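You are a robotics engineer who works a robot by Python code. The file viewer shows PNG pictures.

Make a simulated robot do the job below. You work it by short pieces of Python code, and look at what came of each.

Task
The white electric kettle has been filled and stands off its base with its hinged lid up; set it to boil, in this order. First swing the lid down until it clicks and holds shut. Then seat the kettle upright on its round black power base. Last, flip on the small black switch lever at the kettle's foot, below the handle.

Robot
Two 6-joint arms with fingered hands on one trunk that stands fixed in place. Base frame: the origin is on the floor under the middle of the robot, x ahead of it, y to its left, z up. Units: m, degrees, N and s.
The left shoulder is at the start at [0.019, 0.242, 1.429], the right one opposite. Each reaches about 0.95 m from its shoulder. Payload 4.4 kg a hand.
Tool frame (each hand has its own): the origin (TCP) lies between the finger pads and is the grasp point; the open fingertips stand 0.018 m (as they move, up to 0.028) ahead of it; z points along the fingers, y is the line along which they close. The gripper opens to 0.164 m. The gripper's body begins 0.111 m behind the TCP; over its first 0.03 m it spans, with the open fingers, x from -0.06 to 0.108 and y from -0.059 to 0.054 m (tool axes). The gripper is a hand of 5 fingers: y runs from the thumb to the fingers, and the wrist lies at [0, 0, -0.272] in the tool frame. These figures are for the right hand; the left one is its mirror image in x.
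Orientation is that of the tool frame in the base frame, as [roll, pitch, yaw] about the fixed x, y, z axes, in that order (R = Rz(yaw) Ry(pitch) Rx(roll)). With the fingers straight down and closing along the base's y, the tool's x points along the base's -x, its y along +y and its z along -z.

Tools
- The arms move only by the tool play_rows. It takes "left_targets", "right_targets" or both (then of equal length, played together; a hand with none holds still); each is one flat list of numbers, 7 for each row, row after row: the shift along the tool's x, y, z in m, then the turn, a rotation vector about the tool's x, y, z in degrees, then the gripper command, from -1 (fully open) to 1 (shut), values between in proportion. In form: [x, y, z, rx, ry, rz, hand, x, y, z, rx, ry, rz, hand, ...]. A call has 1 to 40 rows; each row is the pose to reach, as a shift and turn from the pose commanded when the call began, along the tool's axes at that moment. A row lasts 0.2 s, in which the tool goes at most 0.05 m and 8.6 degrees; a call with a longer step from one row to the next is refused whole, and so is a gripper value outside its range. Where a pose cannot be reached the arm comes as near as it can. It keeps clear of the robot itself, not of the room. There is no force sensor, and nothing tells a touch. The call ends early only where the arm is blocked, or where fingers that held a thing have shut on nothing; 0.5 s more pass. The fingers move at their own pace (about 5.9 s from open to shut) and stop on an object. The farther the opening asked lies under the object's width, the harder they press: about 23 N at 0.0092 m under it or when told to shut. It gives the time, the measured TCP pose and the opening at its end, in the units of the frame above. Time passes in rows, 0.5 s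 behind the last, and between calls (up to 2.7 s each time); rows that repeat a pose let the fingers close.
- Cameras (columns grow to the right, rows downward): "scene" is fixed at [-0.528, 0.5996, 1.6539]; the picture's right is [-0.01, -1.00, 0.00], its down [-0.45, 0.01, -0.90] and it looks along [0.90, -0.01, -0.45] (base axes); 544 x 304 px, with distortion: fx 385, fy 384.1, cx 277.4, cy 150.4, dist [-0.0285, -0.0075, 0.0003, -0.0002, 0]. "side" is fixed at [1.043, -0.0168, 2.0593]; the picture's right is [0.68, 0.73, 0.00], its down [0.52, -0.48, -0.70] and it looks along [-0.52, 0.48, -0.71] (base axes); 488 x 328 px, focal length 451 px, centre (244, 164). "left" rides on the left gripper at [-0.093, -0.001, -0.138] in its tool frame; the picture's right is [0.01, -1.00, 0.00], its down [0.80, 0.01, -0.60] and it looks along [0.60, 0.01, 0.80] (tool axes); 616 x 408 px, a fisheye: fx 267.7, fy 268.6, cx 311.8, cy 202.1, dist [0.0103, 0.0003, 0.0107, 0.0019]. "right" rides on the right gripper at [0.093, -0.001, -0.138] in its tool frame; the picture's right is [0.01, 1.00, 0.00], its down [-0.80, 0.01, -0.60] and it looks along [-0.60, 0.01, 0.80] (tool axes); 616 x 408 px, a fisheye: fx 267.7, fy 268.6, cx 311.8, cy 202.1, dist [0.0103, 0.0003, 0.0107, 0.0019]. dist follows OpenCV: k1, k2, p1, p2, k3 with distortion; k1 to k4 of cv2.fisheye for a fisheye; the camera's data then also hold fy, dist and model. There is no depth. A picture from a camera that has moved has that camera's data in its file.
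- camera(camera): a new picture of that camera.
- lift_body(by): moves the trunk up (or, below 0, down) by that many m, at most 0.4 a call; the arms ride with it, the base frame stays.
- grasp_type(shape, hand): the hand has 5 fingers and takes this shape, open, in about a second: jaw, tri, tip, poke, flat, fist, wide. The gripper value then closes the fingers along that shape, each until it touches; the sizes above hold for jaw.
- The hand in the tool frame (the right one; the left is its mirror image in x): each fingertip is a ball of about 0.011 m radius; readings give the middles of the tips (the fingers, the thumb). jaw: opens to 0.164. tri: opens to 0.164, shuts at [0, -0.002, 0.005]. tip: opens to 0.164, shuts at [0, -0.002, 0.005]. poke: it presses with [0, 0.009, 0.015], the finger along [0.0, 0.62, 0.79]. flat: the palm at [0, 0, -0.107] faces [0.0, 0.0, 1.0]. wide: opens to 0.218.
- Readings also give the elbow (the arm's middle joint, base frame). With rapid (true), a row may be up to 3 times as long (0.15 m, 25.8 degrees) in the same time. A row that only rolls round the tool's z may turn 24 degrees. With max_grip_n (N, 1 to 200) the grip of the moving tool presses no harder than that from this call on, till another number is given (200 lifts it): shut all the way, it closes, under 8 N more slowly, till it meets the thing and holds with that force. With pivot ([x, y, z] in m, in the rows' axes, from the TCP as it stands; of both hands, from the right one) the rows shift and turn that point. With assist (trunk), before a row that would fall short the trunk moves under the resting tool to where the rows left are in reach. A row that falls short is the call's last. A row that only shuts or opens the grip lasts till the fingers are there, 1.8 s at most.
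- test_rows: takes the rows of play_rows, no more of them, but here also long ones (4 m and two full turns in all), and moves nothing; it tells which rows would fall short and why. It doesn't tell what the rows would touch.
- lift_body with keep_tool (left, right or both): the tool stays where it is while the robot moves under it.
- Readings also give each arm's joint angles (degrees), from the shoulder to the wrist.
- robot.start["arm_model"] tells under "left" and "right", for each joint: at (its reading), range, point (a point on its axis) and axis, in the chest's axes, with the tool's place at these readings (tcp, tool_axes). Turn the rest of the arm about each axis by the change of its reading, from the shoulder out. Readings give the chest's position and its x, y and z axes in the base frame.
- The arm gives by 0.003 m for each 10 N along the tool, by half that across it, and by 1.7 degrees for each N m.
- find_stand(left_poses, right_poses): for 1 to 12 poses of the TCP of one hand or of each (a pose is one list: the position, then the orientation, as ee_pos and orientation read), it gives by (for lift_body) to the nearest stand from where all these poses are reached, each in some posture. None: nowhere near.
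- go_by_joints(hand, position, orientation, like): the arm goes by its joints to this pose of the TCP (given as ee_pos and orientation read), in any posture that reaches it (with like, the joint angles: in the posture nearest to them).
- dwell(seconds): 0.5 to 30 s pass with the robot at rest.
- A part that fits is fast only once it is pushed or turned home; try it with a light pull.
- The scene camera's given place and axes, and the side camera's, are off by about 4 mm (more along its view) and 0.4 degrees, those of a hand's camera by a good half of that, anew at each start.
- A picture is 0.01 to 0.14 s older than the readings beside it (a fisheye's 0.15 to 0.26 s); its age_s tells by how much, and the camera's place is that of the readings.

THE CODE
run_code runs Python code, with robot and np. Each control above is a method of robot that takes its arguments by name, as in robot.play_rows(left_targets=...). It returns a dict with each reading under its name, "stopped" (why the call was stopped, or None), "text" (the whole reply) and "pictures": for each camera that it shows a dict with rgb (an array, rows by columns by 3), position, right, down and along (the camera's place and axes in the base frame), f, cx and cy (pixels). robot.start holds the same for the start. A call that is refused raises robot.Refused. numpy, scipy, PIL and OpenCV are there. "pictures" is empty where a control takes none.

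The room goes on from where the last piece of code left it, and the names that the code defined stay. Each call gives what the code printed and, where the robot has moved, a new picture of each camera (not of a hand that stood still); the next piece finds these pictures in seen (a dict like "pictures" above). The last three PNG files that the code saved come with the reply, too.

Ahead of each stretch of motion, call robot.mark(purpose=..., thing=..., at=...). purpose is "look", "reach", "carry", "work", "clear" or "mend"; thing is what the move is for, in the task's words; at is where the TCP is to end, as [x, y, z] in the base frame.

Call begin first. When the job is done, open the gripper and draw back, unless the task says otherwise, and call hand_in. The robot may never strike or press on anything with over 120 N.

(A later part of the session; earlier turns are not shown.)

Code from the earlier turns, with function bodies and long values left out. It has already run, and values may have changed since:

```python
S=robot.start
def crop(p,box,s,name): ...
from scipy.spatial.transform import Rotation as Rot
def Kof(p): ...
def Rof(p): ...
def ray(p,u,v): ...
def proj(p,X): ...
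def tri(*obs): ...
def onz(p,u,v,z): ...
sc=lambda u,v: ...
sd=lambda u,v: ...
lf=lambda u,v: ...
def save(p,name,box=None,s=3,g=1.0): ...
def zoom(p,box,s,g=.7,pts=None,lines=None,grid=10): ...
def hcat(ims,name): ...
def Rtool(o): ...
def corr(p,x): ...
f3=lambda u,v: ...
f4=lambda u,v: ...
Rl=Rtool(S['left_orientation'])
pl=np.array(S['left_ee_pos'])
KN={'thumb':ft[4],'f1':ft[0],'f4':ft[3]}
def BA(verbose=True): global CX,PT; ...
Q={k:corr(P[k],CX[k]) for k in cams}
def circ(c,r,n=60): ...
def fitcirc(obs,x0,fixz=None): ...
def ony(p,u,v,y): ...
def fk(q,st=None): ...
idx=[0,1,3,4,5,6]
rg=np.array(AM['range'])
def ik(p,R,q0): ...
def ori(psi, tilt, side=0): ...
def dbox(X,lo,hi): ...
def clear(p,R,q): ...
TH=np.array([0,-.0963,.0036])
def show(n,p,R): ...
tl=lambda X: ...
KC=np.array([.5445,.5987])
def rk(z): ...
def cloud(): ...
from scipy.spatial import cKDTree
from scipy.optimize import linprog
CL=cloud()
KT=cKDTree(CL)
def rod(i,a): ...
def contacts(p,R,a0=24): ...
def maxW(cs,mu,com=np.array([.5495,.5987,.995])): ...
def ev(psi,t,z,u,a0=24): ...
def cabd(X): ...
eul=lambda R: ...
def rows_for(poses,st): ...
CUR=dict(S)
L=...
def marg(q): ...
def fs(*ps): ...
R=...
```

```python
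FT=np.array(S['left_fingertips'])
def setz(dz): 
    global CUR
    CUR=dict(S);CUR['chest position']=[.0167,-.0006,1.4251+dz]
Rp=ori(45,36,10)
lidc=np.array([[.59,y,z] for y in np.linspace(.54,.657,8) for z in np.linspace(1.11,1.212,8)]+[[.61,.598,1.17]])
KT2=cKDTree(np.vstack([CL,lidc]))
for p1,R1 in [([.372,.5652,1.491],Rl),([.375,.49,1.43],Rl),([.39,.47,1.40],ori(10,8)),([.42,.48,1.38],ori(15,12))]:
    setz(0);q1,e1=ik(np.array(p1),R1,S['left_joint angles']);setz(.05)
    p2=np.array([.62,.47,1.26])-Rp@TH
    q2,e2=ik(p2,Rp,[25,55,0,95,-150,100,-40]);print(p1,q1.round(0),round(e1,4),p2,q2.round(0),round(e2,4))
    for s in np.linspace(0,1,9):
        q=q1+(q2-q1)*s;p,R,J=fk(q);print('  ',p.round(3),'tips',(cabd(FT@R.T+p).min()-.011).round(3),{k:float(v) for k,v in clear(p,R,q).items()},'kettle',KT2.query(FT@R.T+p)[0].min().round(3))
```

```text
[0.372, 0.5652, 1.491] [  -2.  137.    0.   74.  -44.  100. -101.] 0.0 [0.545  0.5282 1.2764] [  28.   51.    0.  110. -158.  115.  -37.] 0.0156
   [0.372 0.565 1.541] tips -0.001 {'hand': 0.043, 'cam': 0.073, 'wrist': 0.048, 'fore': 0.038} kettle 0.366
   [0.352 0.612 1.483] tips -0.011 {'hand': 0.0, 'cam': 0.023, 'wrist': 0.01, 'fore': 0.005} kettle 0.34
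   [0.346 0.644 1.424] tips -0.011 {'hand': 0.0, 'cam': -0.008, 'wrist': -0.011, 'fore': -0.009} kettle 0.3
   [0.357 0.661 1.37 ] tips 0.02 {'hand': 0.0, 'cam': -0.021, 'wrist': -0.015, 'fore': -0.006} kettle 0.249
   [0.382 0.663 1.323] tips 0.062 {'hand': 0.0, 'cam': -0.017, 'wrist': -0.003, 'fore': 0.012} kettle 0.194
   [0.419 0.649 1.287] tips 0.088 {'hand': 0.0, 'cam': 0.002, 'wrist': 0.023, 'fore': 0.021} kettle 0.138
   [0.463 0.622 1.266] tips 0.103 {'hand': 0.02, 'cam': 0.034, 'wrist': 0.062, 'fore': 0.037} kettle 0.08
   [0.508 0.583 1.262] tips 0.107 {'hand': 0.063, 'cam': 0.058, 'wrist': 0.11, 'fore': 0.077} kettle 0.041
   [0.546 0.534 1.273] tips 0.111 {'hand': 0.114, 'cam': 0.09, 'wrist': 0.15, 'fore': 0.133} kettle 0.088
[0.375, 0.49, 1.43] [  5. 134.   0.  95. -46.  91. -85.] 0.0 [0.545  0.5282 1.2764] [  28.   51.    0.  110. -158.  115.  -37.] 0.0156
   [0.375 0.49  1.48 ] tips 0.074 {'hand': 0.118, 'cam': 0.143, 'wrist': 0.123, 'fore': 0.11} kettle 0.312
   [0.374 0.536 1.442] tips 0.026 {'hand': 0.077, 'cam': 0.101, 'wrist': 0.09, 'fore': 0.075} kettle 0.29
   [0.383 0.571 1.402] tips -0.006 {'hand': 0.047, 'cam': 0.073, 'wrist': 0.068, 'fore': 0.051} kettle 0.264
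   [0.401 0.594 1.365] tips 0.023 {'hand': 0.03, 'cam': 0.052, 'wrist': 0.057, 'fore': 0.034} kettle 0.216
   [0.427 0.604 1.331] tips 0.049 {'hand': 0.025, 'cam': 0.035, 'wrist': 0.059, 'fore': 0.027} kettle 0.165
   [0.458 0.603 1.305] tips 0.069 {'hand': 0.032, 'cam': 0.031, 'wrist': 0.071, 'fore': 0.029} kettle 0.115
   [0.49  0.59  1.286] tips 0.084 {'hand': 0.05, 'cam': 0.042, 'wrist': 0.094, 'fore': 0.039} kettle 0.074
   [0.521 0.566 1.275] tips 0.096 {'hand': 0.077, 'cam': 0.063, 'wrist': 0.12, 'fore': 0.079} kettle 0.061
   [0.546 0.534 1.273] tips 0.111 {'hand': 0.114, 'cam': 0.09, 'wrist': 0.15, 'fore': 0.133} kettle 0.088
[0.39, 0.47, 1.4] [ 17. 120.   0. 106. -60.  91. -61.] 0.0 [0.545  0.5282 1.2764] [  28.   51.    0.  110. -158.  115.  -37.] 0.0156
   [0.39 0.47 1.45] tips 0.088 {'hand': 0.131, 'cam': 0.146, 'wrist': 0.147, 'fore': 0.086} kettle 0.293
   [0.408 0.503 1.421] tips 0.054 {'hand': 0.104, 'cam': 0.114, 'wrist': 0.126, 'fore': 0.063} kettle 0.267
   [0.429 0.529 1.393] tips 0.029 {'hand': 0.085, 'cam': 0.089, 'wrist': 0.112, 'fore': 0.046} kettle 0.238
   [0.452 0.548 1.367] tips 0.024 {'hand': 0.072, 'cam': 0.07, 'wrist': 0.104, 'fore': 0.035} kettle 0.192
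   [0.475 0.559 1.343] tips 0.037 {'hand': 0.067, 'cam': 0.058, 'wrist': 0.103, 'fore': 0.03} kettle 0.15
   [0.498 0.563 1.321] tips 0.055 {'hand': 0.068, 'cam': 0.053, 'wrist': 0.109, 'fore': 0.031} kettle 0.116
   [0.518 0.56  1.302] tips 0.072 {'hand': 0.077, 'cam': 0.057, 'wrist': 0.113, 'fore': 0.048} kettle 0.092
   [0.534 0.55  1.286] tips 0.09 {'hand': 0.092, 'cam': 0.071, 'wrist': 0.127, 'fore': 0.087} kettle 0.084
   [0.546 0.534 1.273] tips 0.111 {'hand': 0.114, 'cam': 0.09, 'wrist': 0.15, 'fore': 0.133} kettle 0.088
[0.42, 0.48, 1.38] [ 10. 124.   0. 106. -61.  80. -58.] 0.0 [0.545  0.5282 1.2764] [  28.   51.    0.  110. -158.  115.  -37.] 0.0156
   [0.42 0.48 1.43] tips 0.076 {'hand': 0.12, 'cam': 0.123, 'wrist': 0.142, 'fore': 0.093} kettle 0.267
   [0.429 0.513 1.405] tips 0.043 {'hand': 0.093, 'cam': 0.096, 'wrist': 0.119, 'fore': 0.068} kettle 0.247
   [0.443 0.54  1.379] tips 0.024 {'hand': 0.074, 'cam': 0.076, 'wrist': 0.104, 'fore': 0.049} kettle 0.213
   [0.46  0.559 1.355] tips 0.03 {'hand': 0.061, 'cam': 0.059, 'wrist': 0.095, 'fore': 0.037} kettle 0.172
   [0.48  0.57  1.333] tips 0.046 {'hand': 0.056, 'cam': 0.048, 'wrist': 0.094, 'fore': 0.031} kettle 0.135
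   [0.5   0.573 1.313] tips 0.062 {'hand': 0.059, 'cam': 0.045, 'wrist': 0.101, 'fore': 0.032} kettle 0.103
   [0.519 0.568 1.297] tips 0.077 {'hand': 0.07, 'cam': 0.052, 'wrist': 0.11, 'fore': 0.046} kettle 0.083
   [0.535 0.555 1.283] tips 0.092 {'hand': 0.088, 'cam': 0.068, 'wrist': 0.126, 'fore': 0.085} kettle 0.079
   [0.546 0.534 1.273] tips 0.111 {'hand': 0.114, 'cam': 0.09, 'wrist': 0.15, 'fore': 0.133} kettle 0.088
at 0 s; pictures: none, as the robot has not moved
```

```python
from scipy.interpolate import CubicSpline, PchipInterpolator
from scipy.spatial.transform import RotationSpline, Slerp
def path(keys,v=.03,w=6.,ease=True,nmin=2):
    # keys: (p,R,g); smooth path, returns row poses (without the first)
    ps=np.array([k[0] for k in keys],float);Rs=Rot.from_matrix([k[1] for k in keys]);gs=[k[2] for k in keys]
    dt=[max(np.linalg.norm(ps[i+1]-ps[i])/v,np.degrees((Rs[i].inv()*Rs[i+1]).magnitude())/w,1e-3) for i in range(len(keys)-1)]
    t=np.r_[0,np.cumsum(dt)];n=max(nmin,int(np.ceil(t[-1]*(1.3 if ease else 1))))
    s=np.arange(1,n+1)/n
    if ease: s=.5*s+.5*(.5-.5*np.cos(np.pi*s))
    s=np.minimum(s*t[-1],t[-1])
    rv=PchipInterpolator(t,(Rs[0].inv()*Rs).as_rotvec())(s)
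    return list(zip(PchipInterpolator(t,ps)(s),(Rs[0]*Rot.from_rotvec(rv)).as_matrix(),np.interp(s,t,gs)))
def check(poses,q,every=1):
    for i,(p,R,g) in enumerate(poses):
        q,e=ik(p,R,q)
        if i%every==0 or i==len(poses)-1: print(i+1,p.round(3),q.round(0),round(e,3),'tips',(cabd(FT@R.T+p).min()-.011).round(3),[float(v) for v in clear(p,R,q).values()],'kettle',(KT2.query(FT@R.T+p)[0].min()-.011).round(3))
    return q
setz(0)
Rp=ori(42,37,6)
q0=[25,55,0,95,-150,100,-40]
for th in ([.60,.49,1.24],[.63,.52,1.205],[.625,.575,1.195],[.515,.58,1.12]): show('',np.array(th)-Rp@TH,Rp)
show('grasp',[.54,.597,1.073],ori(22,43))
p2=np.array([.60,.49,1.24])-Rp@TH
A=path([(pl,Rl,-1),([.378,.50,1.44],ori(3,3),-1),([.40,.49,1.35],ori(15,13),-1),(p2,Rp,-1)])
check(A,S['left_joint angles'])
print(robot.test_rows(left_targets=rows_for(A,(pl,Rl)))['text'])
```

```text
[0.53  0.555 1.251] [  25.   63.    0.  112. -145.  111.  -33.] 0.0 elb [0.17 0.55 1.3 ] wr [0.43 0.43 1.47] {'hand': np.float64(0.095), 'cam': np.float64(0.082), 'wrist': np.float64(0.141), 'fore': np.float64(0.1)}
 [0.56  0.585 1.216] [  25.   59.    0.  103. -150.  104.  -39.] 0.0 elb [0.18 0.53 1.28] wr [0.46 0.46 1.43] {'hand': np.float64(0.086), 'cam': np.float64(0.074), 'wrist': np.float64(0.121), 'fore': np.float64(0.117)}
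 [0.555 0.64  1.206] [  21.   65.    0.   97. -145.   94.  -41.] 0.0 elb [0.15 0.55 1.31] wr [0.45 0.51 1.42] {'hand': np.float64(0.044), 'cam': np.float64(0.032), 'wrist': np.float64(0.077), 'fore': np.float64(0.08)}
 [0.445 0.645 1.131] [ -11.   86.    0.  113. -135.   72.  -17.] 0.0 elb [0.03 0.6  1.4 ] wr [0.34 0.52 1.35] {'hand': np.float64(0.107), 'cam': np.float64(0.095), 'wrist': np.float64(0.111), 'fore': np.float64(0.045)}
grasp [0.54  0.597 1.073] [  -4.   65.    0.  103. -142.   57.  -50.] 0.0 elb [0.04 0.56 1.27] wr [0.37 0.53 1.27] {'hand': np.float64(0.177), 'cam': np.float64(0.165), 'wrist': np.float64(0.146), 'fore': np.float64(0.12)}
1 [0.372 0.551 1.485] [  0. 137.   0.  78. -44.  99. -98.] 0.0 tips 0.014 [0.057, 0.087, 0.063, 0.053] kettle 0.307
2 [0.373 0.534 1.476] [  3. 136.   0.  83. -45.  97. -94.] 0.0 tips 0.03 [0.074, 0.104, 0.08, 0.07] kettle 0.299
3 [0.375 0.516 1.463] [  5. 134.   0.  88. -46.  95. -89.] 0.0 tips 0.047 [0.09, 0.118, 0.097, 0.087] kettle 0.289
4 [0.377 0.503 1.447] [  8. 132.   0.  93. -48.  93. -83.] 0.0 tips 0.06 [0.103, 0.123, 0.11, 0.1] kettle 0.277
5 [0.38  0.497 1.427] [ 12. 127.   0.  97. -53.  93. -76.] 0.0 tips 0.064 [0.107, 0.124, 0.117, 0.09] kettle 0.261
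6 [0.385 0.493 1.399] [ 23. 111.   0. 103. -67. 101. -63.] 0.002 tips 0.068 [0.109, 0.125, 0.123, 0.06] kettle 0.242
7 [0.393 0.491 1.368] [ 20. 111.   0. 107. -70.  95. -57.] 0.011 tips 0.079 [0.11, 0.126, 0.129, 0.062] kettle 0.222
8 [0.403 0.49  1.345] [ 16. 111.   0. 111. -73.  90. -50.] 0.015 tips 0.091 [0.11, 0.125, 0.134, 0.065] kettle 0.207
9 [0.415 0.493 1.325] [ 13. 111.   0. 113. -78.  85. -44.] 0.015 tips 0.101 [0.11, 0.121, 0.138, 0.066] kettle 0.193
10 [0.43  0.498 1.306] [ 10. 111.   0. 116. -84.  80. -37.] 0.011 tips 0.109 [0.108, 0.115, 0.141, 0.066] kettle 0.178
11 [0.448 0.506 1.29 ] [  6. 111.   0. 118. -90.  75. -30.] 0.004 tips 0.116 [0.105, 0.108, 0.143, 0.067] kettle 0.156
12 [0.466 0.516 1.277] [ -8. 127.   0. 117. -88.  56. -23.] 0.0 tips 0.121 [0.102, 0.101, 0.144, 0.098] kettle 0.127
13 [0.485 0.527 1.267] [-18. 138.   0. 115. -87.  44. -15.] 0.0 tips 0.124 [0.1, 0.095, 0.144, 0.129] kettle 0.1
14 [0.502 0.537 1.259] [-25. 146.   0. 113. -88.  37.  -7.] 0.0 tips 0.126 [0.098, 0.089, 0.143, 0.157] kettle 0.076
15 [0.517 0.547 1.254] [-28. 147.   0. 112. -93.  35.  -0.] 0.009 tips 0.127 [0.097, 0.085, 0.142, 0.158] kettle 0.058
16 [0.53  0.555 1.251] [-29. 147.   0. 111. -98.  34.   5.] 0.018 tips 0.127 [0.095, 0.082, 0.141, 0.157] kettle 0.047
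left hand would fall short: row 7, 8, 9, 10, 11, 12 (row 7: the arm can't take that pose from this posture; short by 0.026 m and 5.0 degrees; another posture of the arm reaches the last pose; with assist the robot looks for a place from which the rows are in reach)
left fingertips at the last pose, as now bent (base frame): [[0.489, 0.647, 1.279], [0.472, 0.631, 1.262], [0.456, 0.616, 1.245], [0.438, 0.601, 1.228], [0.598, 0.489, 1.241]]
at 0 s; pictures: scene, side
```

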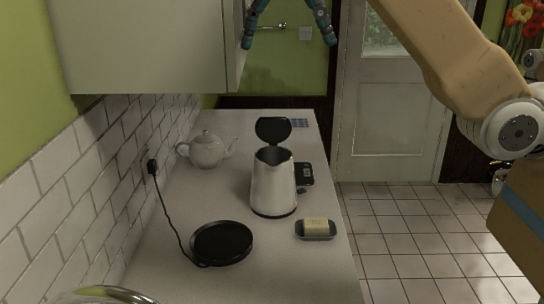

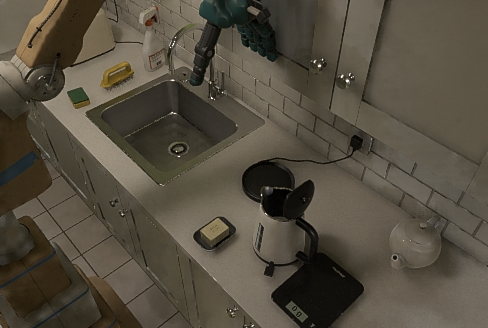

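```python
p1=np.array([.42,.485,1.40]);R1=ori(12,8)
A=path([(pl,Rl,-1),(p1,R1,-1)])
q1=check(A,S['left_joint angles'])
print(robot.test_rows(left_targets=rows_for(A,(pl,Rl)))['text'])
p2=np.array([.605,.495,1.24])-Rp@TH
q2,e=ik(p2,Rp,q0);print(q2,e)
for s in np.linspace(0,1,11):
    q=q1+(q2-q1)*s;p,R,J=fk(q);print('  ',p.round(3),'tips',(cabd(FT@R.T+p).min()-.011).round(3),{k:float(v) for k,v in clear(p,R,q).items()},'kettle',KT2.query(FT@R.T+p)[0].min().round(3))
```

```text
1 [0.378 0.556 1.48 ] [ -0. 136.   0.  78. -44.  98. -97.] 0.0 tips 0.008 [0.051, 0.081, 0.058, 0.048] kettle 0.302
2 [0.386 0.542 1.465] [  1. 135.   0.  83. -45.  94. -91.] 0.0 tips 0.02 [0.063, 0.092, 0.072, 0.063] kettle 0.287
3 [0.396 0.525 1.446] [  3. 134.   0.  88. -47.  90. -85.] 0.0 tips 0.035 [0.078, 0.094, 0.09, 0.081] kettle 0.269
4 [0.406 0.508 1.427] [  3. 134.   0.  93. -48.  85. -79.] 0.0 tips 0.051 [0.093, 0.099, 0.108, 0.1] kettle 0.251
5 [0.414 0.494 1.411] [  2. 134.   0.  97. -48.  81. -74.] 0.0 tips 0.064 [0.106, 0.107, 0.123, 0.11] kettle 0.236
6 [0.42  0.485 1.4  ] [  2. 134.   0.  99. -48.  78. -71.] 0.0 tips 0.074 [0.114, 0.112, 0.133, 0.115] kettle 0.226
every row is in reach
left fingertips at the last pose, as now bent (base frame): [[0.441, 0.585, 1.4], [0.413, 0.579, 1.396], [0.386, 0.573, 1.392], [0.357, 0.567, 1.388], [0.438, 0.39, 1.398]]
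[  25.8005   62.7329    0.      110.2891 -144.9866  109.9729  -34.2822] 1.8883181317147216e-14
   [0.42  0.485 1.4  ] tips 0.074 {'hand': 0.114, 'cam': 0.113, 'wrist': 0.133, 'fore': 0.115} kettle 0.237
   [0.415 0.515 1.379] tips 0.051 {'hand': 0.089, 'cam': 0.092, 'wrist': 0.111, 'fore': 0.091} kettle 0.229
   [0.415 0.541 1.357] tips 0.046 {'hand': 0.068, 'cam': 0.076, 'wrist': 0.093, 'fore': 0.07} kettle 0.219
   [0.42  0.561 1.336] tips 0.056 {'hand': 0.051, 'cam': 0.062, 'wrist': 0.081, 'fore': 0.054} kettle 0.191
   [0.43  0.577 1.315] tips 0.072 {'hand': 0.041, 'cam': 0.051, 'wrist': 0.073, 'fore': 0.042} kettle 0.162
   [0.444 0.588 1.297] tips 0.085 {'hand': 0.035, 'cam': 0.046, 'wrist': 0.071, 'fore': 0.035} kettle 0.132
   [0.46  0.593 1.281] tips 0.097 {'hand': 0.035, 'cam': 0.045, 'wrist': 0.074, 'fore': 0.03} kettle 0.103
   [0.479 0.592 1.268] tips 0.107 {'hand': 0.041, 'cam': 0.049, 'wrist': 0.082, 'fore': 0.03} kettle 0.076
   [0.499 0.587 1.259] tips 0.115 {'hand': 0.054, 'cam': 0.056, 'wrist': 0.096, 'fore': 0.04} kettle 0.053
   [0.518 0.576 1.253] tips 0.121 {'hand': 0.07, 'cam': 0.065, 'wrist': 0.114, 'fore': 0.067} kettle 0.044
   [0.535 0.56  1.251] tips 0.126 {'hand': 0.09, 'cam': 0.077, 'wrist': 0.136, 'fore': 0.101} kettle 0.055
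at 0 s; pictures: scene, side
```

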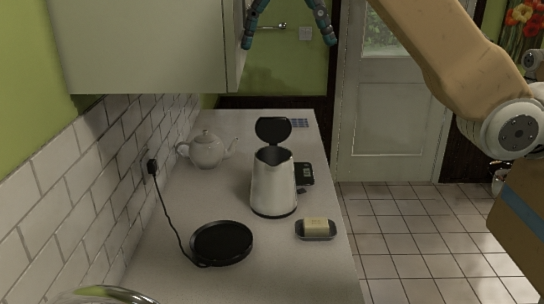

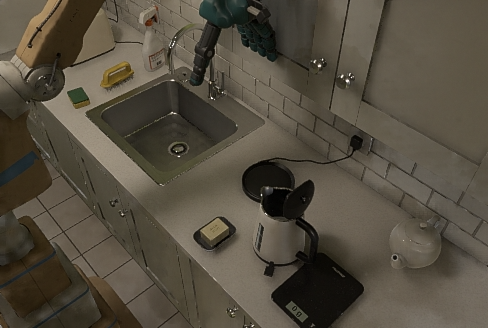

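```python
CMD=(pl.copy(),Rl.copy())
def report(r):
    global LAST
    LAST=r;p=np.array(r['left_ee_pos']);R=Rtool(r['left_orientation'])
    print('stopped',r['stopped'],'t',r['clock'],'pos',p,'err',(p-CMD[0]).round(4),'roterr',Rot.from_matrix(R@CMD[1].T).as_rotvec(degrees=True).round(2),'grip',r['left_grip_width'],'q',r['left_joint angles'],'chest',r['chest position'])
    print(' tips',r['left_fingertips'])
def play(poses,**kw):
    global CMD
    r=robot.play_rows(left_targets=rows_for(poses,CMD),**kw)
    CMD=(np.array(poses[-1][0],float),poses[-1][1]);report(r);return r
def test(poses): print(robot.test_rows(left_targets=rows_for(poses,CMD))['text'])
fl=lambda a:[float(v) for v in a]
p1=np.array([.425,.468,1.40]);R1=ori(12,8)
p2=np.array([.61,.49,1.24])-Rp@TH
A=path([(pl,Rl,-1),(pl+[.003,-.025,-.002],Rl,-1),(p1,R1,-1)])
q1=check(A,S['left_joint angles']);q2,e=ik(p2,Rp,q0);print(q2,e)
robot.mark(purpose='reach',thing="kettle's hinged lid",at=fl(p2))
r=play(A);print(r['text'])
```

```text
1 [0.374 0.55  1.49 ] [ -1. 138.   0.  77. -43.  99. -99.] 0.0 tips 0.014 [0.058, 0.088, 0.063, 0.054] kettle 0.31
2 [0.377 0.532 1.487] [ -0. 139.   0.  80. -41.  97. -97.] 0.0 tips 0.032 [0.076, 0.106, 0.081, 0.071] kettle 0.306
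3 [0.383 0.513 1.478] [  0. 140.   0.  83. -40.  94. -93.] 0.0 tips 0.05 [0.094, 0.12, 0.1, 0.091] kettle 0.296
4 [0.393 0.495 1.461] [  1. 140.   0.  88. -40.  90. -88.] 0.0 tips 0.067 [0.11, 0.124, 0.119, 0.11] kettle 0.28
5 [0.405 0.481 1.439] [  1. 140.   0.  93. -41.  84. -81.] 0.0 tips 0.079 [0.122, 0.126, 0.134, 0.126] kettle 0.259
6 [0.416 0.472 1.417] [  0. 139.   0.  97. -43.  79. -75.] 0.0 tips 0.086 [0.128, 0.127, 0.144, 0.132] kettle 0.239
7 [0.425 0.468 1.4  ] [ -1. 139.   0. 100. -44.  75. -71.] 0.0 tips 0.091 [0.13, 0.126, 0.15, 0.133] kettle 0.223
[  27.0014   60.7955    0.      109.8403 -146.884   111.1255  -35.327 ] 5.112495216944065e-09
stopped None t 2.7 pos [0.4219 0.4675 1.4   ] err [-0.0031 -0.0005  0.    ] roterr [ 0.06  0.22 -0.19] grip 0.1629 q [0.6, 138.1, 0.0, 100.5, -45.1, 74.9, -70.4] chest [0.0096, 0.0035, 1.4276]
 tips [[-0.0435, 0.0928, 0.0058], [-0.0134, 0.0923, 0.006], [0.0133, 0.0928, 0.0061], [0.0431, 0.0928, 0.0062], [-0.0002, -0.0963, 0.0036]]
clock: 2.7
left_ee_pos: [0.4219, 0.4675, 1.4]
left_orientation: [179.9, 7.8, -168.2]
left_grip_width: 0.1629
left_shape: jaw
left_fingertips: [[-0.0435, 0.0928, 0.0058], [-0.0134, 0.0923, 0.006], [0.0133, 0.0928, 0.0061], [0.0431, 0.0928, 0.0062], [-0.0002, -0.0963, 0.0036]]
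left_joint angles: [0.6, 138.1, 0.0, 100.5, -45.1, 74.9, -70.4]
left_elbow: [0.0515, 0.4776, 1.6941]
right_ee_pos: [0.6626, -0.2411, 1.1011]
right_orientation: [-179.8, -0.1, 179.9]
right_grip_width: 0.164
right_shape: jaw
right_fingertips: [[0.0429, 0.0928, 0.0074], [0.0141, 0.0933, 0.0075], [-0.0146, 0.0929, 0.007], [-0.0427, 0.0936, 0.0066], [0.0006, -0.0958, 0.0037]]
right_joint angles: [55.7, 15.7, 0.0, 60.3, 18.0, -114.3, -81.0]
right_elbow: [0.3464, -0.2832, 1.2683]
left joints allow a turn about the tool's z of: [100.0, -240.0]
trunk travel left (down, up): [-0.681, 0.061]
chest position: [0.0096, 0.0035, 1.4276]
chest axes: [[1.0, 0.0, -0.0068], [0.0, 1.0, -0.0019], [0.0068, 0.0019, 1.0]]
at 3 s; pictures: scene, left, side
```

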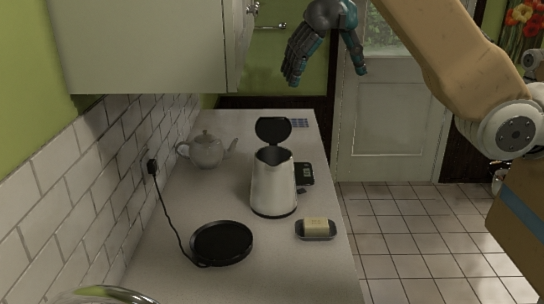

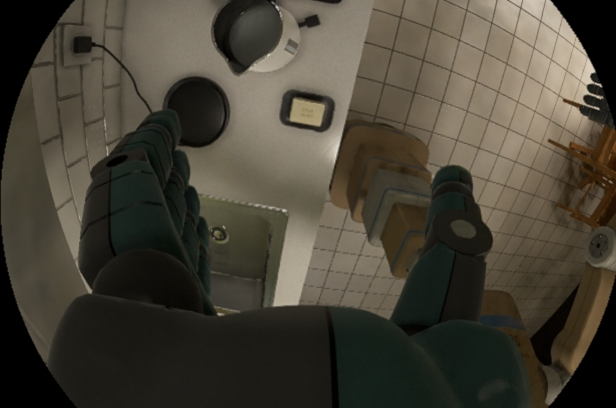

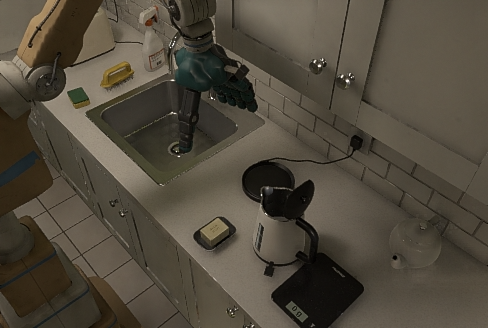

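```python
P1=dict(seen);S1=LAST
r=robot.go_by_joints(hand='left',position=fl(p2),orientation=fl(eul(Rp)),like=fl(q2))
CMD=(p2.copy(),Rp.copy());report(r)
```

```text
stopped None t 6.9 pos [0.5399 0.5563 1.2522] err [-0.0002  0.0009  0.0013] roterr [-0.19  0.1  -0.06] grip 0.1629 q [27.3, 60.9, 0.0, 110.4, -146.7, 111.5, -34.9] chest [0.0109, 0.0024, 1.4284]
 tips [[-0.0435, 0.0928, 0.0058], [-0.0134, 0.0923, 0.006], [0.0133, 0.0928, 0.0061], [0.0431, 0.0928, 0.0062], [-0.0002, -0.0963, 0.0036]]
at 7 s; pictures: scene, left, side
```

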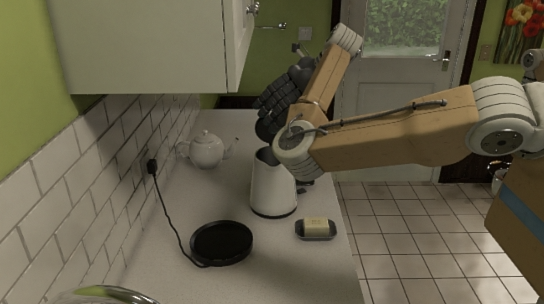

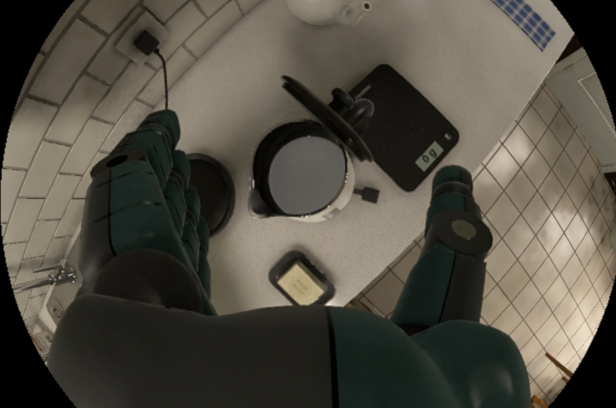

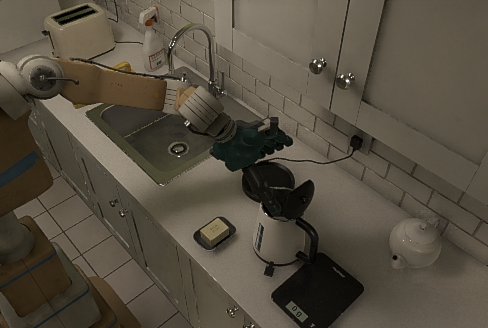

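```python
P2=dict(seen);S2=LAST
L2=corr(P2['left'],CX['left']);L1=corr(P1['left'],CX['left'])
pts=np.array([PT[k] for k in PT if k not in KN])
ln=[circ([*KC,1.106],.06),circ([*KC,.935],.079),circ([.3483,.749,.932],.089)]
zoom(L2,(235,60,400,235),7,g=.5,pts=pts,lines=ln).save('a.png')
zoom(L1,(155,0,345,155),7,g=.6,pts=pts,lines=ln).save('b.png')
hcat([zoom(L2,(260,240,345,315),7,pts=pts),zoom(L2,(400,120,470,195),7,pts=pts),zoom(L2,(345,0,385,30),7,pts=pts)],'c.png')
```

```text
at 7 s; pictures: a.png, b.png, c.png
```

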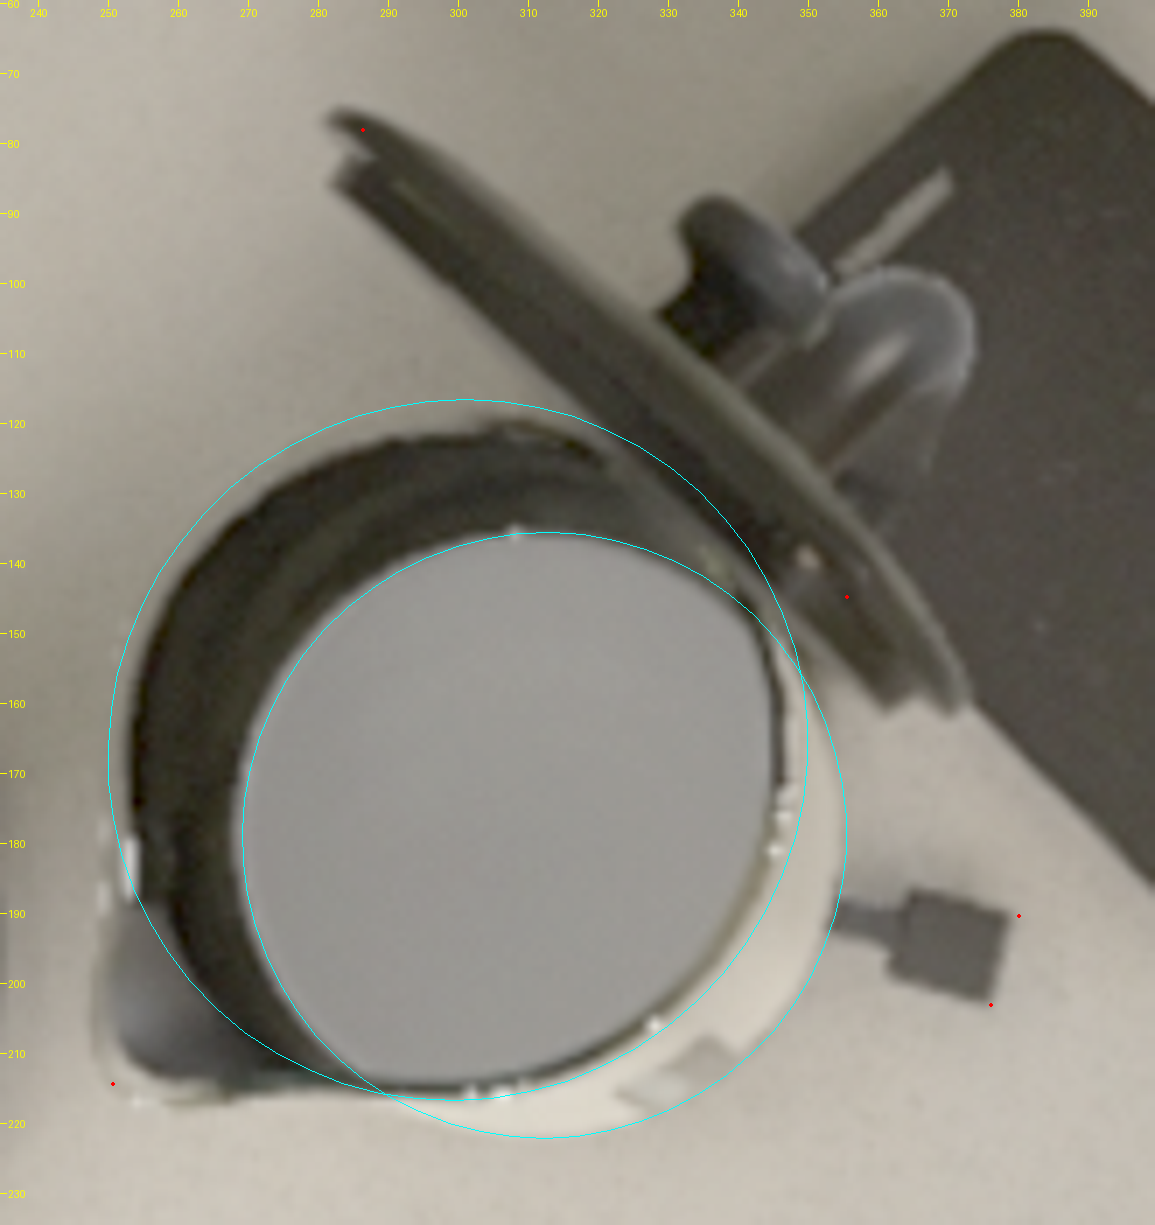

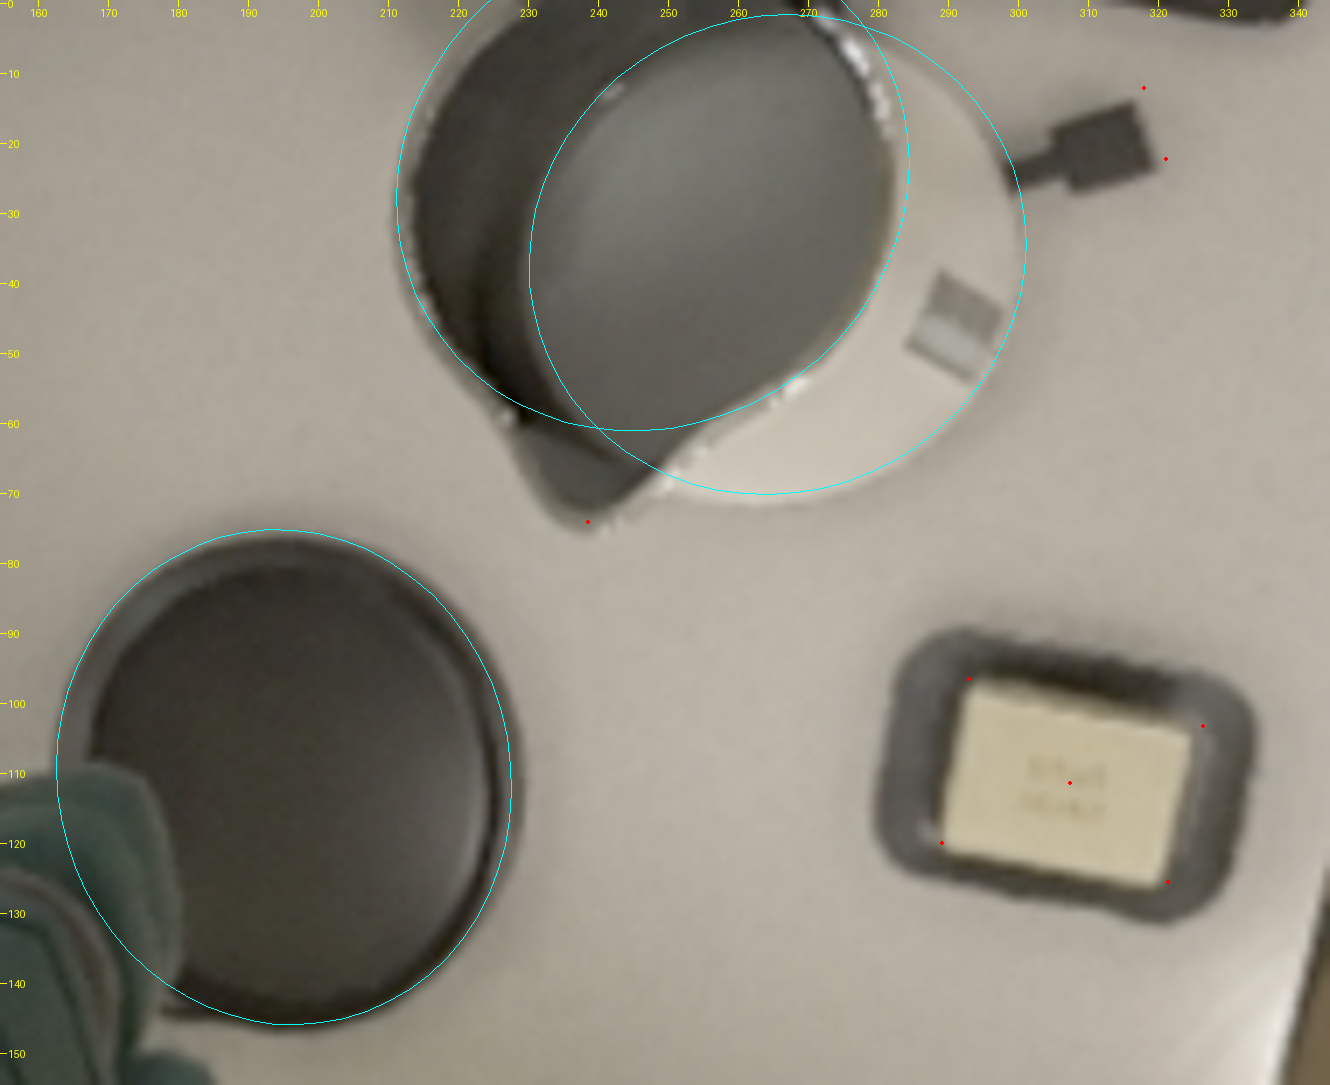

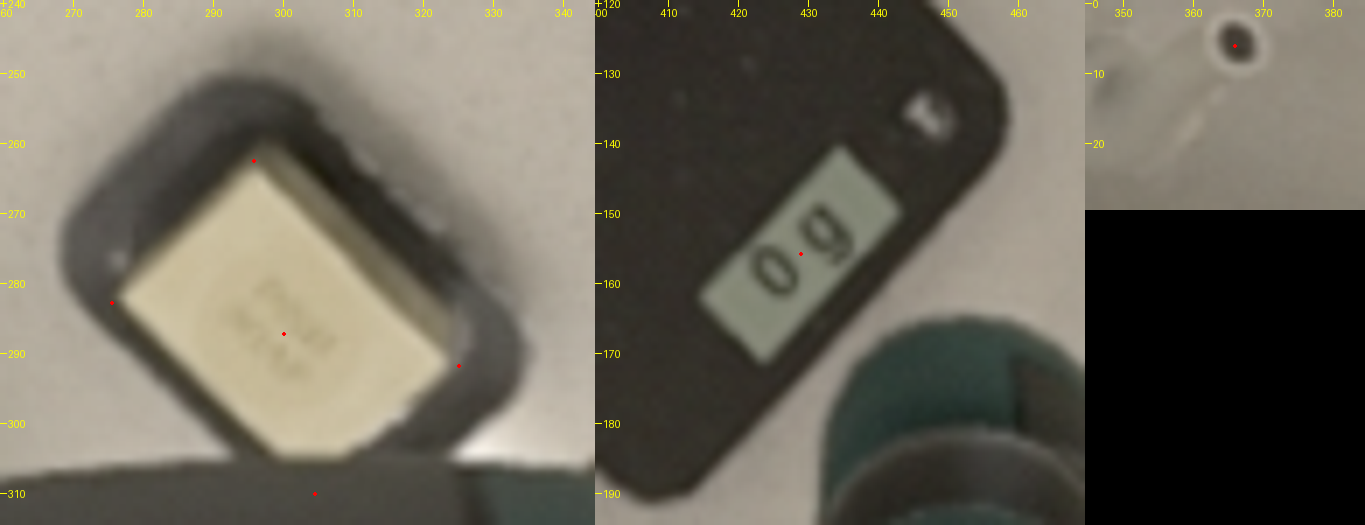

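```python
print('lid wide L',tri((L2,281.3,76.7),(Q['scene'],254.5,127.5)),'R',tri((L2,371.5,161.5),(Q['scene'],291.5,127.3)))
print('knob',tri((L2,342.5,98),(Q['side'],303.5,199.5)))
for n,uv,z in [('knobtop',(346,93.5),1.165),('knobbase',(328.5,104.5),1.167),('knobL',(332,89),1.166),('knobR',(352.5,106),1.166),('edgeL',(281.3,76.7),1.168),('edgeR',(371.5,161.5),1.168),('plugL',(282,86),1.167),('plugR',(361,161),1.167),('topedge out',(324,109.5),1.211),('cornerR',(350,139),1.209)]: print(n,onz(L2,*uv,z))
print('lever',tri((L2,378.7,190),(L1,316.5,13.8),(Q['side'],271.3,276.3),(Q['scene'],302.3,187.5)),tri((L2,375.7,203),(L1,319.7,23.8),(Q['side'],263.5,274),(Q['scene'],306,191)))
print('lever root',tri((L2,353.5,190.5),(L1,298.5,25),(Q['side'],271.5,261.3)))
print('water',fitcirc([(L2,[(268,180),(275,155),(290,140.5),(308,135.5),(275,203),(325,137.5)]),(L1,[(229,40),(232,25),(242,12.5),(232,54),(256,5)])],[.543,.598,1.0,.07]))
print('rim in',fitcirc([(L2,[(252.7,168),(259,145),(275,128.5),(295,121.7),(347,165),(300,215.5),(325,207.5)]),(L1,[(213.3,28),(218,12.5),(228,2),(218,48),(282.3,25),(273,49)])],[.543,.598,1.105,.057]))
```

```text
lid wide L (array([0.595 , 0.6591, 1.174 ]), [0.0029, 0.0029]) R (array([0.5942, 0.54  , 1.1727]), [0.0005, 0.0005])
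knob (array([0.6143, 0.5966, 1.1876]), [0.002, 0.002])
knobtop [0.6284 0.6052 1.165 ]
knobbase [0.6073 0.6088 1.167 ]
knobL [0.622  0.6183 1.166 ]
knobR [0.6228 0.5913 1.166 ]
edgeL [0.597  0.6654 1.168 ]
edgeR [0.5952 0.5406 1.168 ]
plugL [0.5903 0.6575 1.167 ]
plugR [0.5887 0.548  1.167 ]
topedge out [0.5907 0.5959 1.211 ]
cornerR [0.5878 0.5645 1.209 ]
lever (array([0.6144, 0.4971, 0.9335]), [0.0011, 0.0022, 0.0016, 0.0013]) (array([0.5937, 0.4857, 0.9325]), [0.0011, 0.0027, 0.0012, 0.001])
lever root (array([0.581 , 0.5305, 0.9331]), [0.0013, 0.0013, 0.0004])
water (array([0.5428, 0.6087, 0.8843, 0.0869]), array([0.3, 0.3, 0.2, 0.2, 0.2, 0.1, 0.1, 0.4, 0.1, 0.2, 0.1]))
rim in (array([0.5424, 0.5993, 1.0976, 0.0579]), array([0.5, 0.2, 0.1, 0.2, 0.8, 0.1, 0.1, 0.4, 0.2, 0.5, 1.1, 0.8, 0.2]))
at 7 s; pictures: none, as the robot has not moved
```

```python
KC=np.array([.543,.5985])
def arc(f,r=.087,h=.017,y=.574):
    f=np.radians(f);return np.array([.603-r*np.cos(f)+h*np.sin(f),y,1.108+r*np.sin(f)+h*np.cos(f)])
tp=lambda th:(np.array(th)-Rp@TH,Rp,-1)
A=path([(*CMD,-1),tp([.632,.545,1.212]),tp([.626,.574,1.199])],v=.022)
A+=[tp(arc(f)) for f in (86,78,69,60,51,42,33,25,18,12,7,3,0)]
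A+=[tp(arc(0)-[0,0,d]) for d in(.002,.004)]
check(A,LAST['left_joint angles'],2);test(A)
robot.mark(purpose='work',thing="kettle's hinged lid",at=fl(A[-1][0]))
r=play(A)
```

```text
1 [0.547 0.565 1.246] [  27.   60.    0.  108. -148.  109.  -37.] 0.0 tips 0.131 [0.089, 0.077, 0.133, 0.11] kettle 0.043
3 [0.561 0.596 1.23 ] [  26.   61.    0.  102. -148.  103.  -40.] 0.0 tips 0.147 [0.07, 0.06, 0.106, 0.104] kettle 0.031
5 [0.559 0.629 1.214] [  23.   64.    0.   98. -146.   97.  -41.] 0.0 tips 0.162 [0.05, 0.035, 0.082, 0.086] kettle 0.03
7 [0.544 0.639 1.207] [  19.   68.    0.  100. -142.   94.  -38.] 0.0 tips 0.169 [0.045, 0.032, 0.077, 0.074] kettle 0.013
9 [0.518 0.639 1.206] [  13.   74.    0.  104. -137.   91.  -33.] 0.0 tips 0.17 [0.045, 0.032, 0.077, 0.053] kettle -0.008
11 [0.492 0.639 1.197] [   5.   82.    0.  108. -132.   85.  -27.] 0.0 tips 0.179 [0.051, 0.039, 0.082, 0.039] kettle 0.018
13 [0.469 0.639 1.181] [  -3.   88.    0.  112. -130.   78.  -21.] 0.0 tips 0.196 [0.064, 0.052, 0.09, 0.037] kettle 0.032
15 [0.456 0.639 1.162] [  -8.   90.    0.  113. -130.   74.  -17.] 0.0 tips 0.214 [0.08, 0.068, 0.1, 0.04] kettle 0.02
17 [0.449 0.639 1.146] [ -10.   88.    0.  114. -133.   73.  -16.] 0.0 tips 0.23 [0.095, 0.082, 0.108, 0.042] kettle 0.013
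19 [0.446 0.639 1.136] [ -11.   87.    0.  114. -134.   73.  -17.] 0.0 tips 0.24 [0.104, 0.092, 0.113, 0.046] kettle 0.002
21 [0.446 0.639 1.132] [ -10.   85.    0.  114. -135.   74.  -17.] 0.0 tips 0.244 [0.108, 0.096, 0.116, 0.048] kettle -0.002
every row is in reach
left fingertips at the last pose, as now bent (base frame): [[0.408, 0.73, 1.161], [0.39, 0.715, 1.143], [0.374, 0.7, 1.127], [0.357, 0.684, 1.109], [0.516, 0.573, 1.121]]
stopped None t 11.3 pos [0.4474 0.6389 1.1341] err [ 0.0013 -0.0005  0.0022] roterr [-0.81 -1.01  0.03] grip 0.1629 q [-10.6, 86.3, 0.0, 114.0, -134.6, 72.1, -15.9] chest [0.0064, 0.0023, 1.4272]
 tips [[-0.0435, 0.0928, 0.0058], [-0.0134, 0.0923, 0.006], [0.0133, 0.0928, 0.0061], [0.0431, 0.0928, 0.0062], [-0.0009, -0.0961, 0.0033]]
at 11 s; pictures: scene, left, side
```

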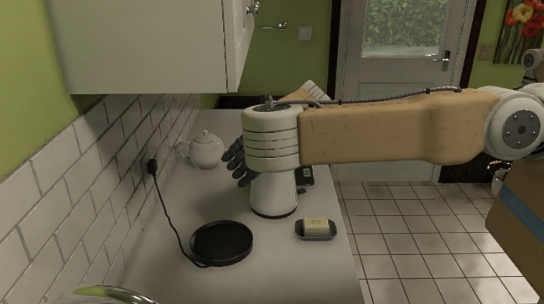

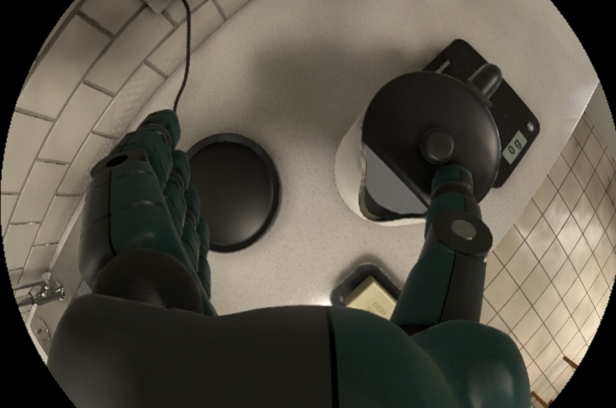

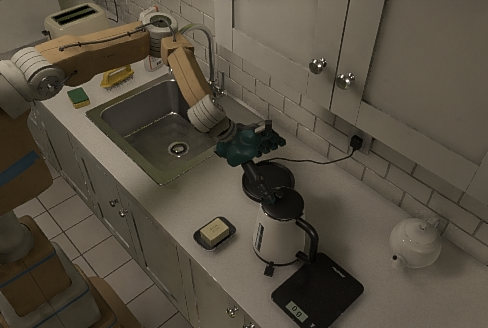

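```python
P3=dict(seen);S3=LAST
L3=corr(P3['left'],CX['left']);D3=corr(P3['side'],CX['side'])
print('thumb',np.array(LAST['left_ee_pos'])+Rtool(LAST['left_orientation'])@LAST['left_fingertips'][4])
ln=[circ([*KC,1.108],.06),circ([*KC,.935],.079),circ([.3465,.7485,.932],.089)]
zoom(L3,(325,50,515,235),6,g=.5,lines=ln).save('a.png')
hcat([zoom(D3,(245,170,325,250),9,g=.6),zoom(Q['side'],(245,170,325,250),9,g=.6)],'b.png')
zoom(L3,(165,120,295,260),7,g=.6,lines=ln).save('c.png')
```

```text
thumb [0.5178 0.5739 1.1262]
at 11 s; pictures: a.png, b.png, c.png
```

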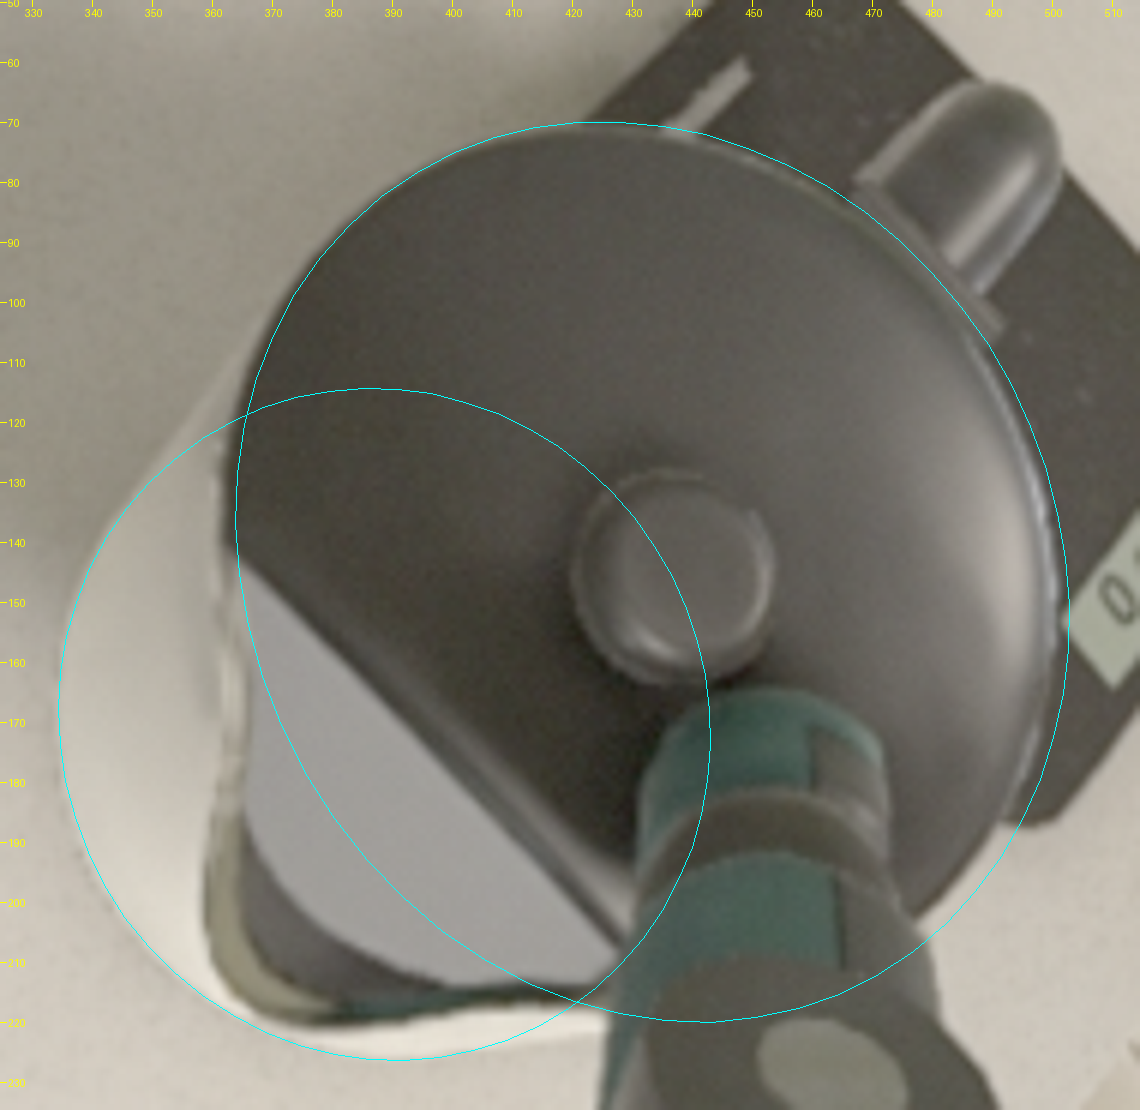

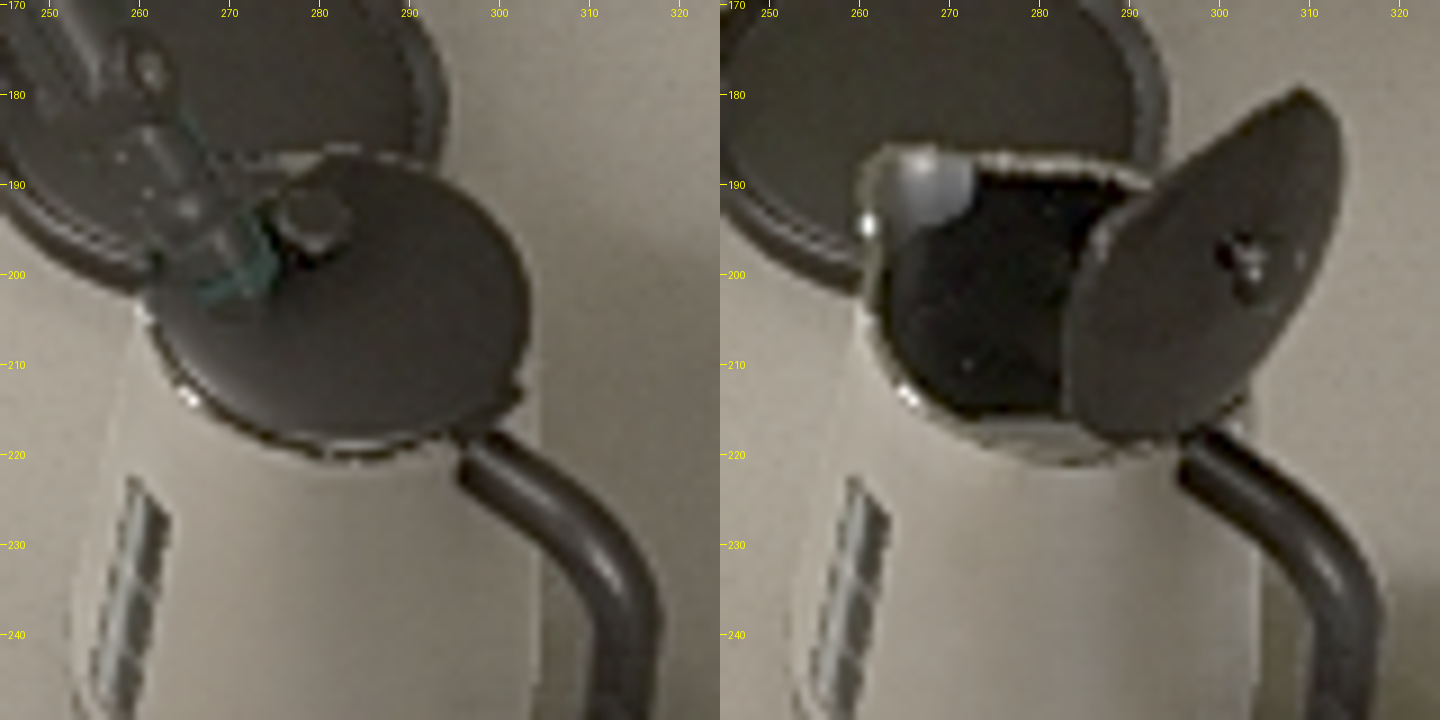

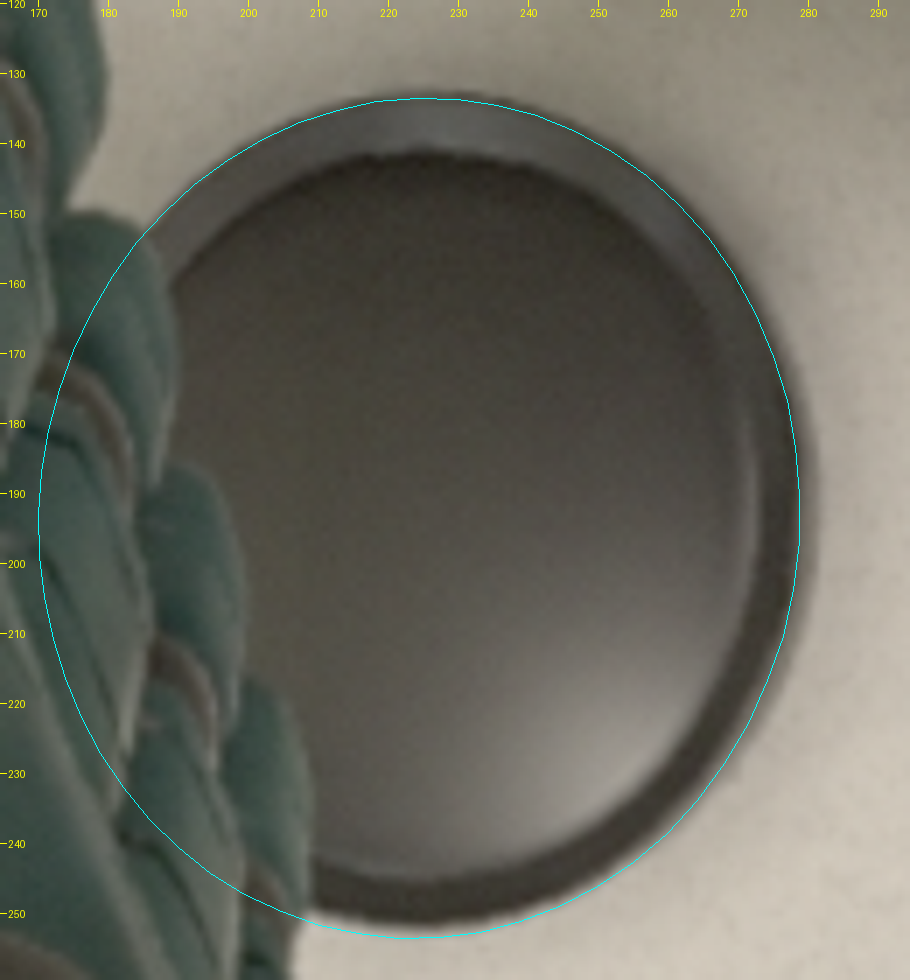

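```python
A=[tp(arc(0)-[0,0,d]) for d in(.0065,.009)]
robot.mark(purpose='work',thing="kettle's hinged lid",at=fl(A[-1][0]))
r=play(A)
print('thumb',np.array(LAST['left_ee_pos'])+Rtool(LAST['left_orientation'])@LAST['left_fingertips'][4])
def cam(n): return corr(robot.camera(camera=n)['pictures'][n],CX[n])
L4=cam('left');D4=cam('side')
zoom(L4,(325,50,515,235),6,g=.5,lines=ln).save('a.png')
hcat([zoom(D4,(245,170,325,250),9,g=.6),zoom(D3,(245,170,325,250),9,g=.6)],'b.png')
```

```text
stopped None t 11.9 pos [0.4476 0.637  1.1329] err [ 0.0015 -0.0024  0.006 ] roterr [-1.6  -1.9   0.03] grip 0.1628 q [-11.0, 86.1, 0.0, 113.7, -134.6, 70.8, -15.4] chest [0.005, 0.0021, 1.4281]
 tips [[-0.0435, 0.0928, 0.0058], [-0.0134, 0.0923, 0.006], [0.0133, 0.0928, 0.0061], [0.0431, 0.0928, 0.0062], [0.0002, -0.0963, 0.0045]]
thumb [0.5181 0.5717 1.1253]
at 12 s; pictures: scene, side, a.png, b.png
```

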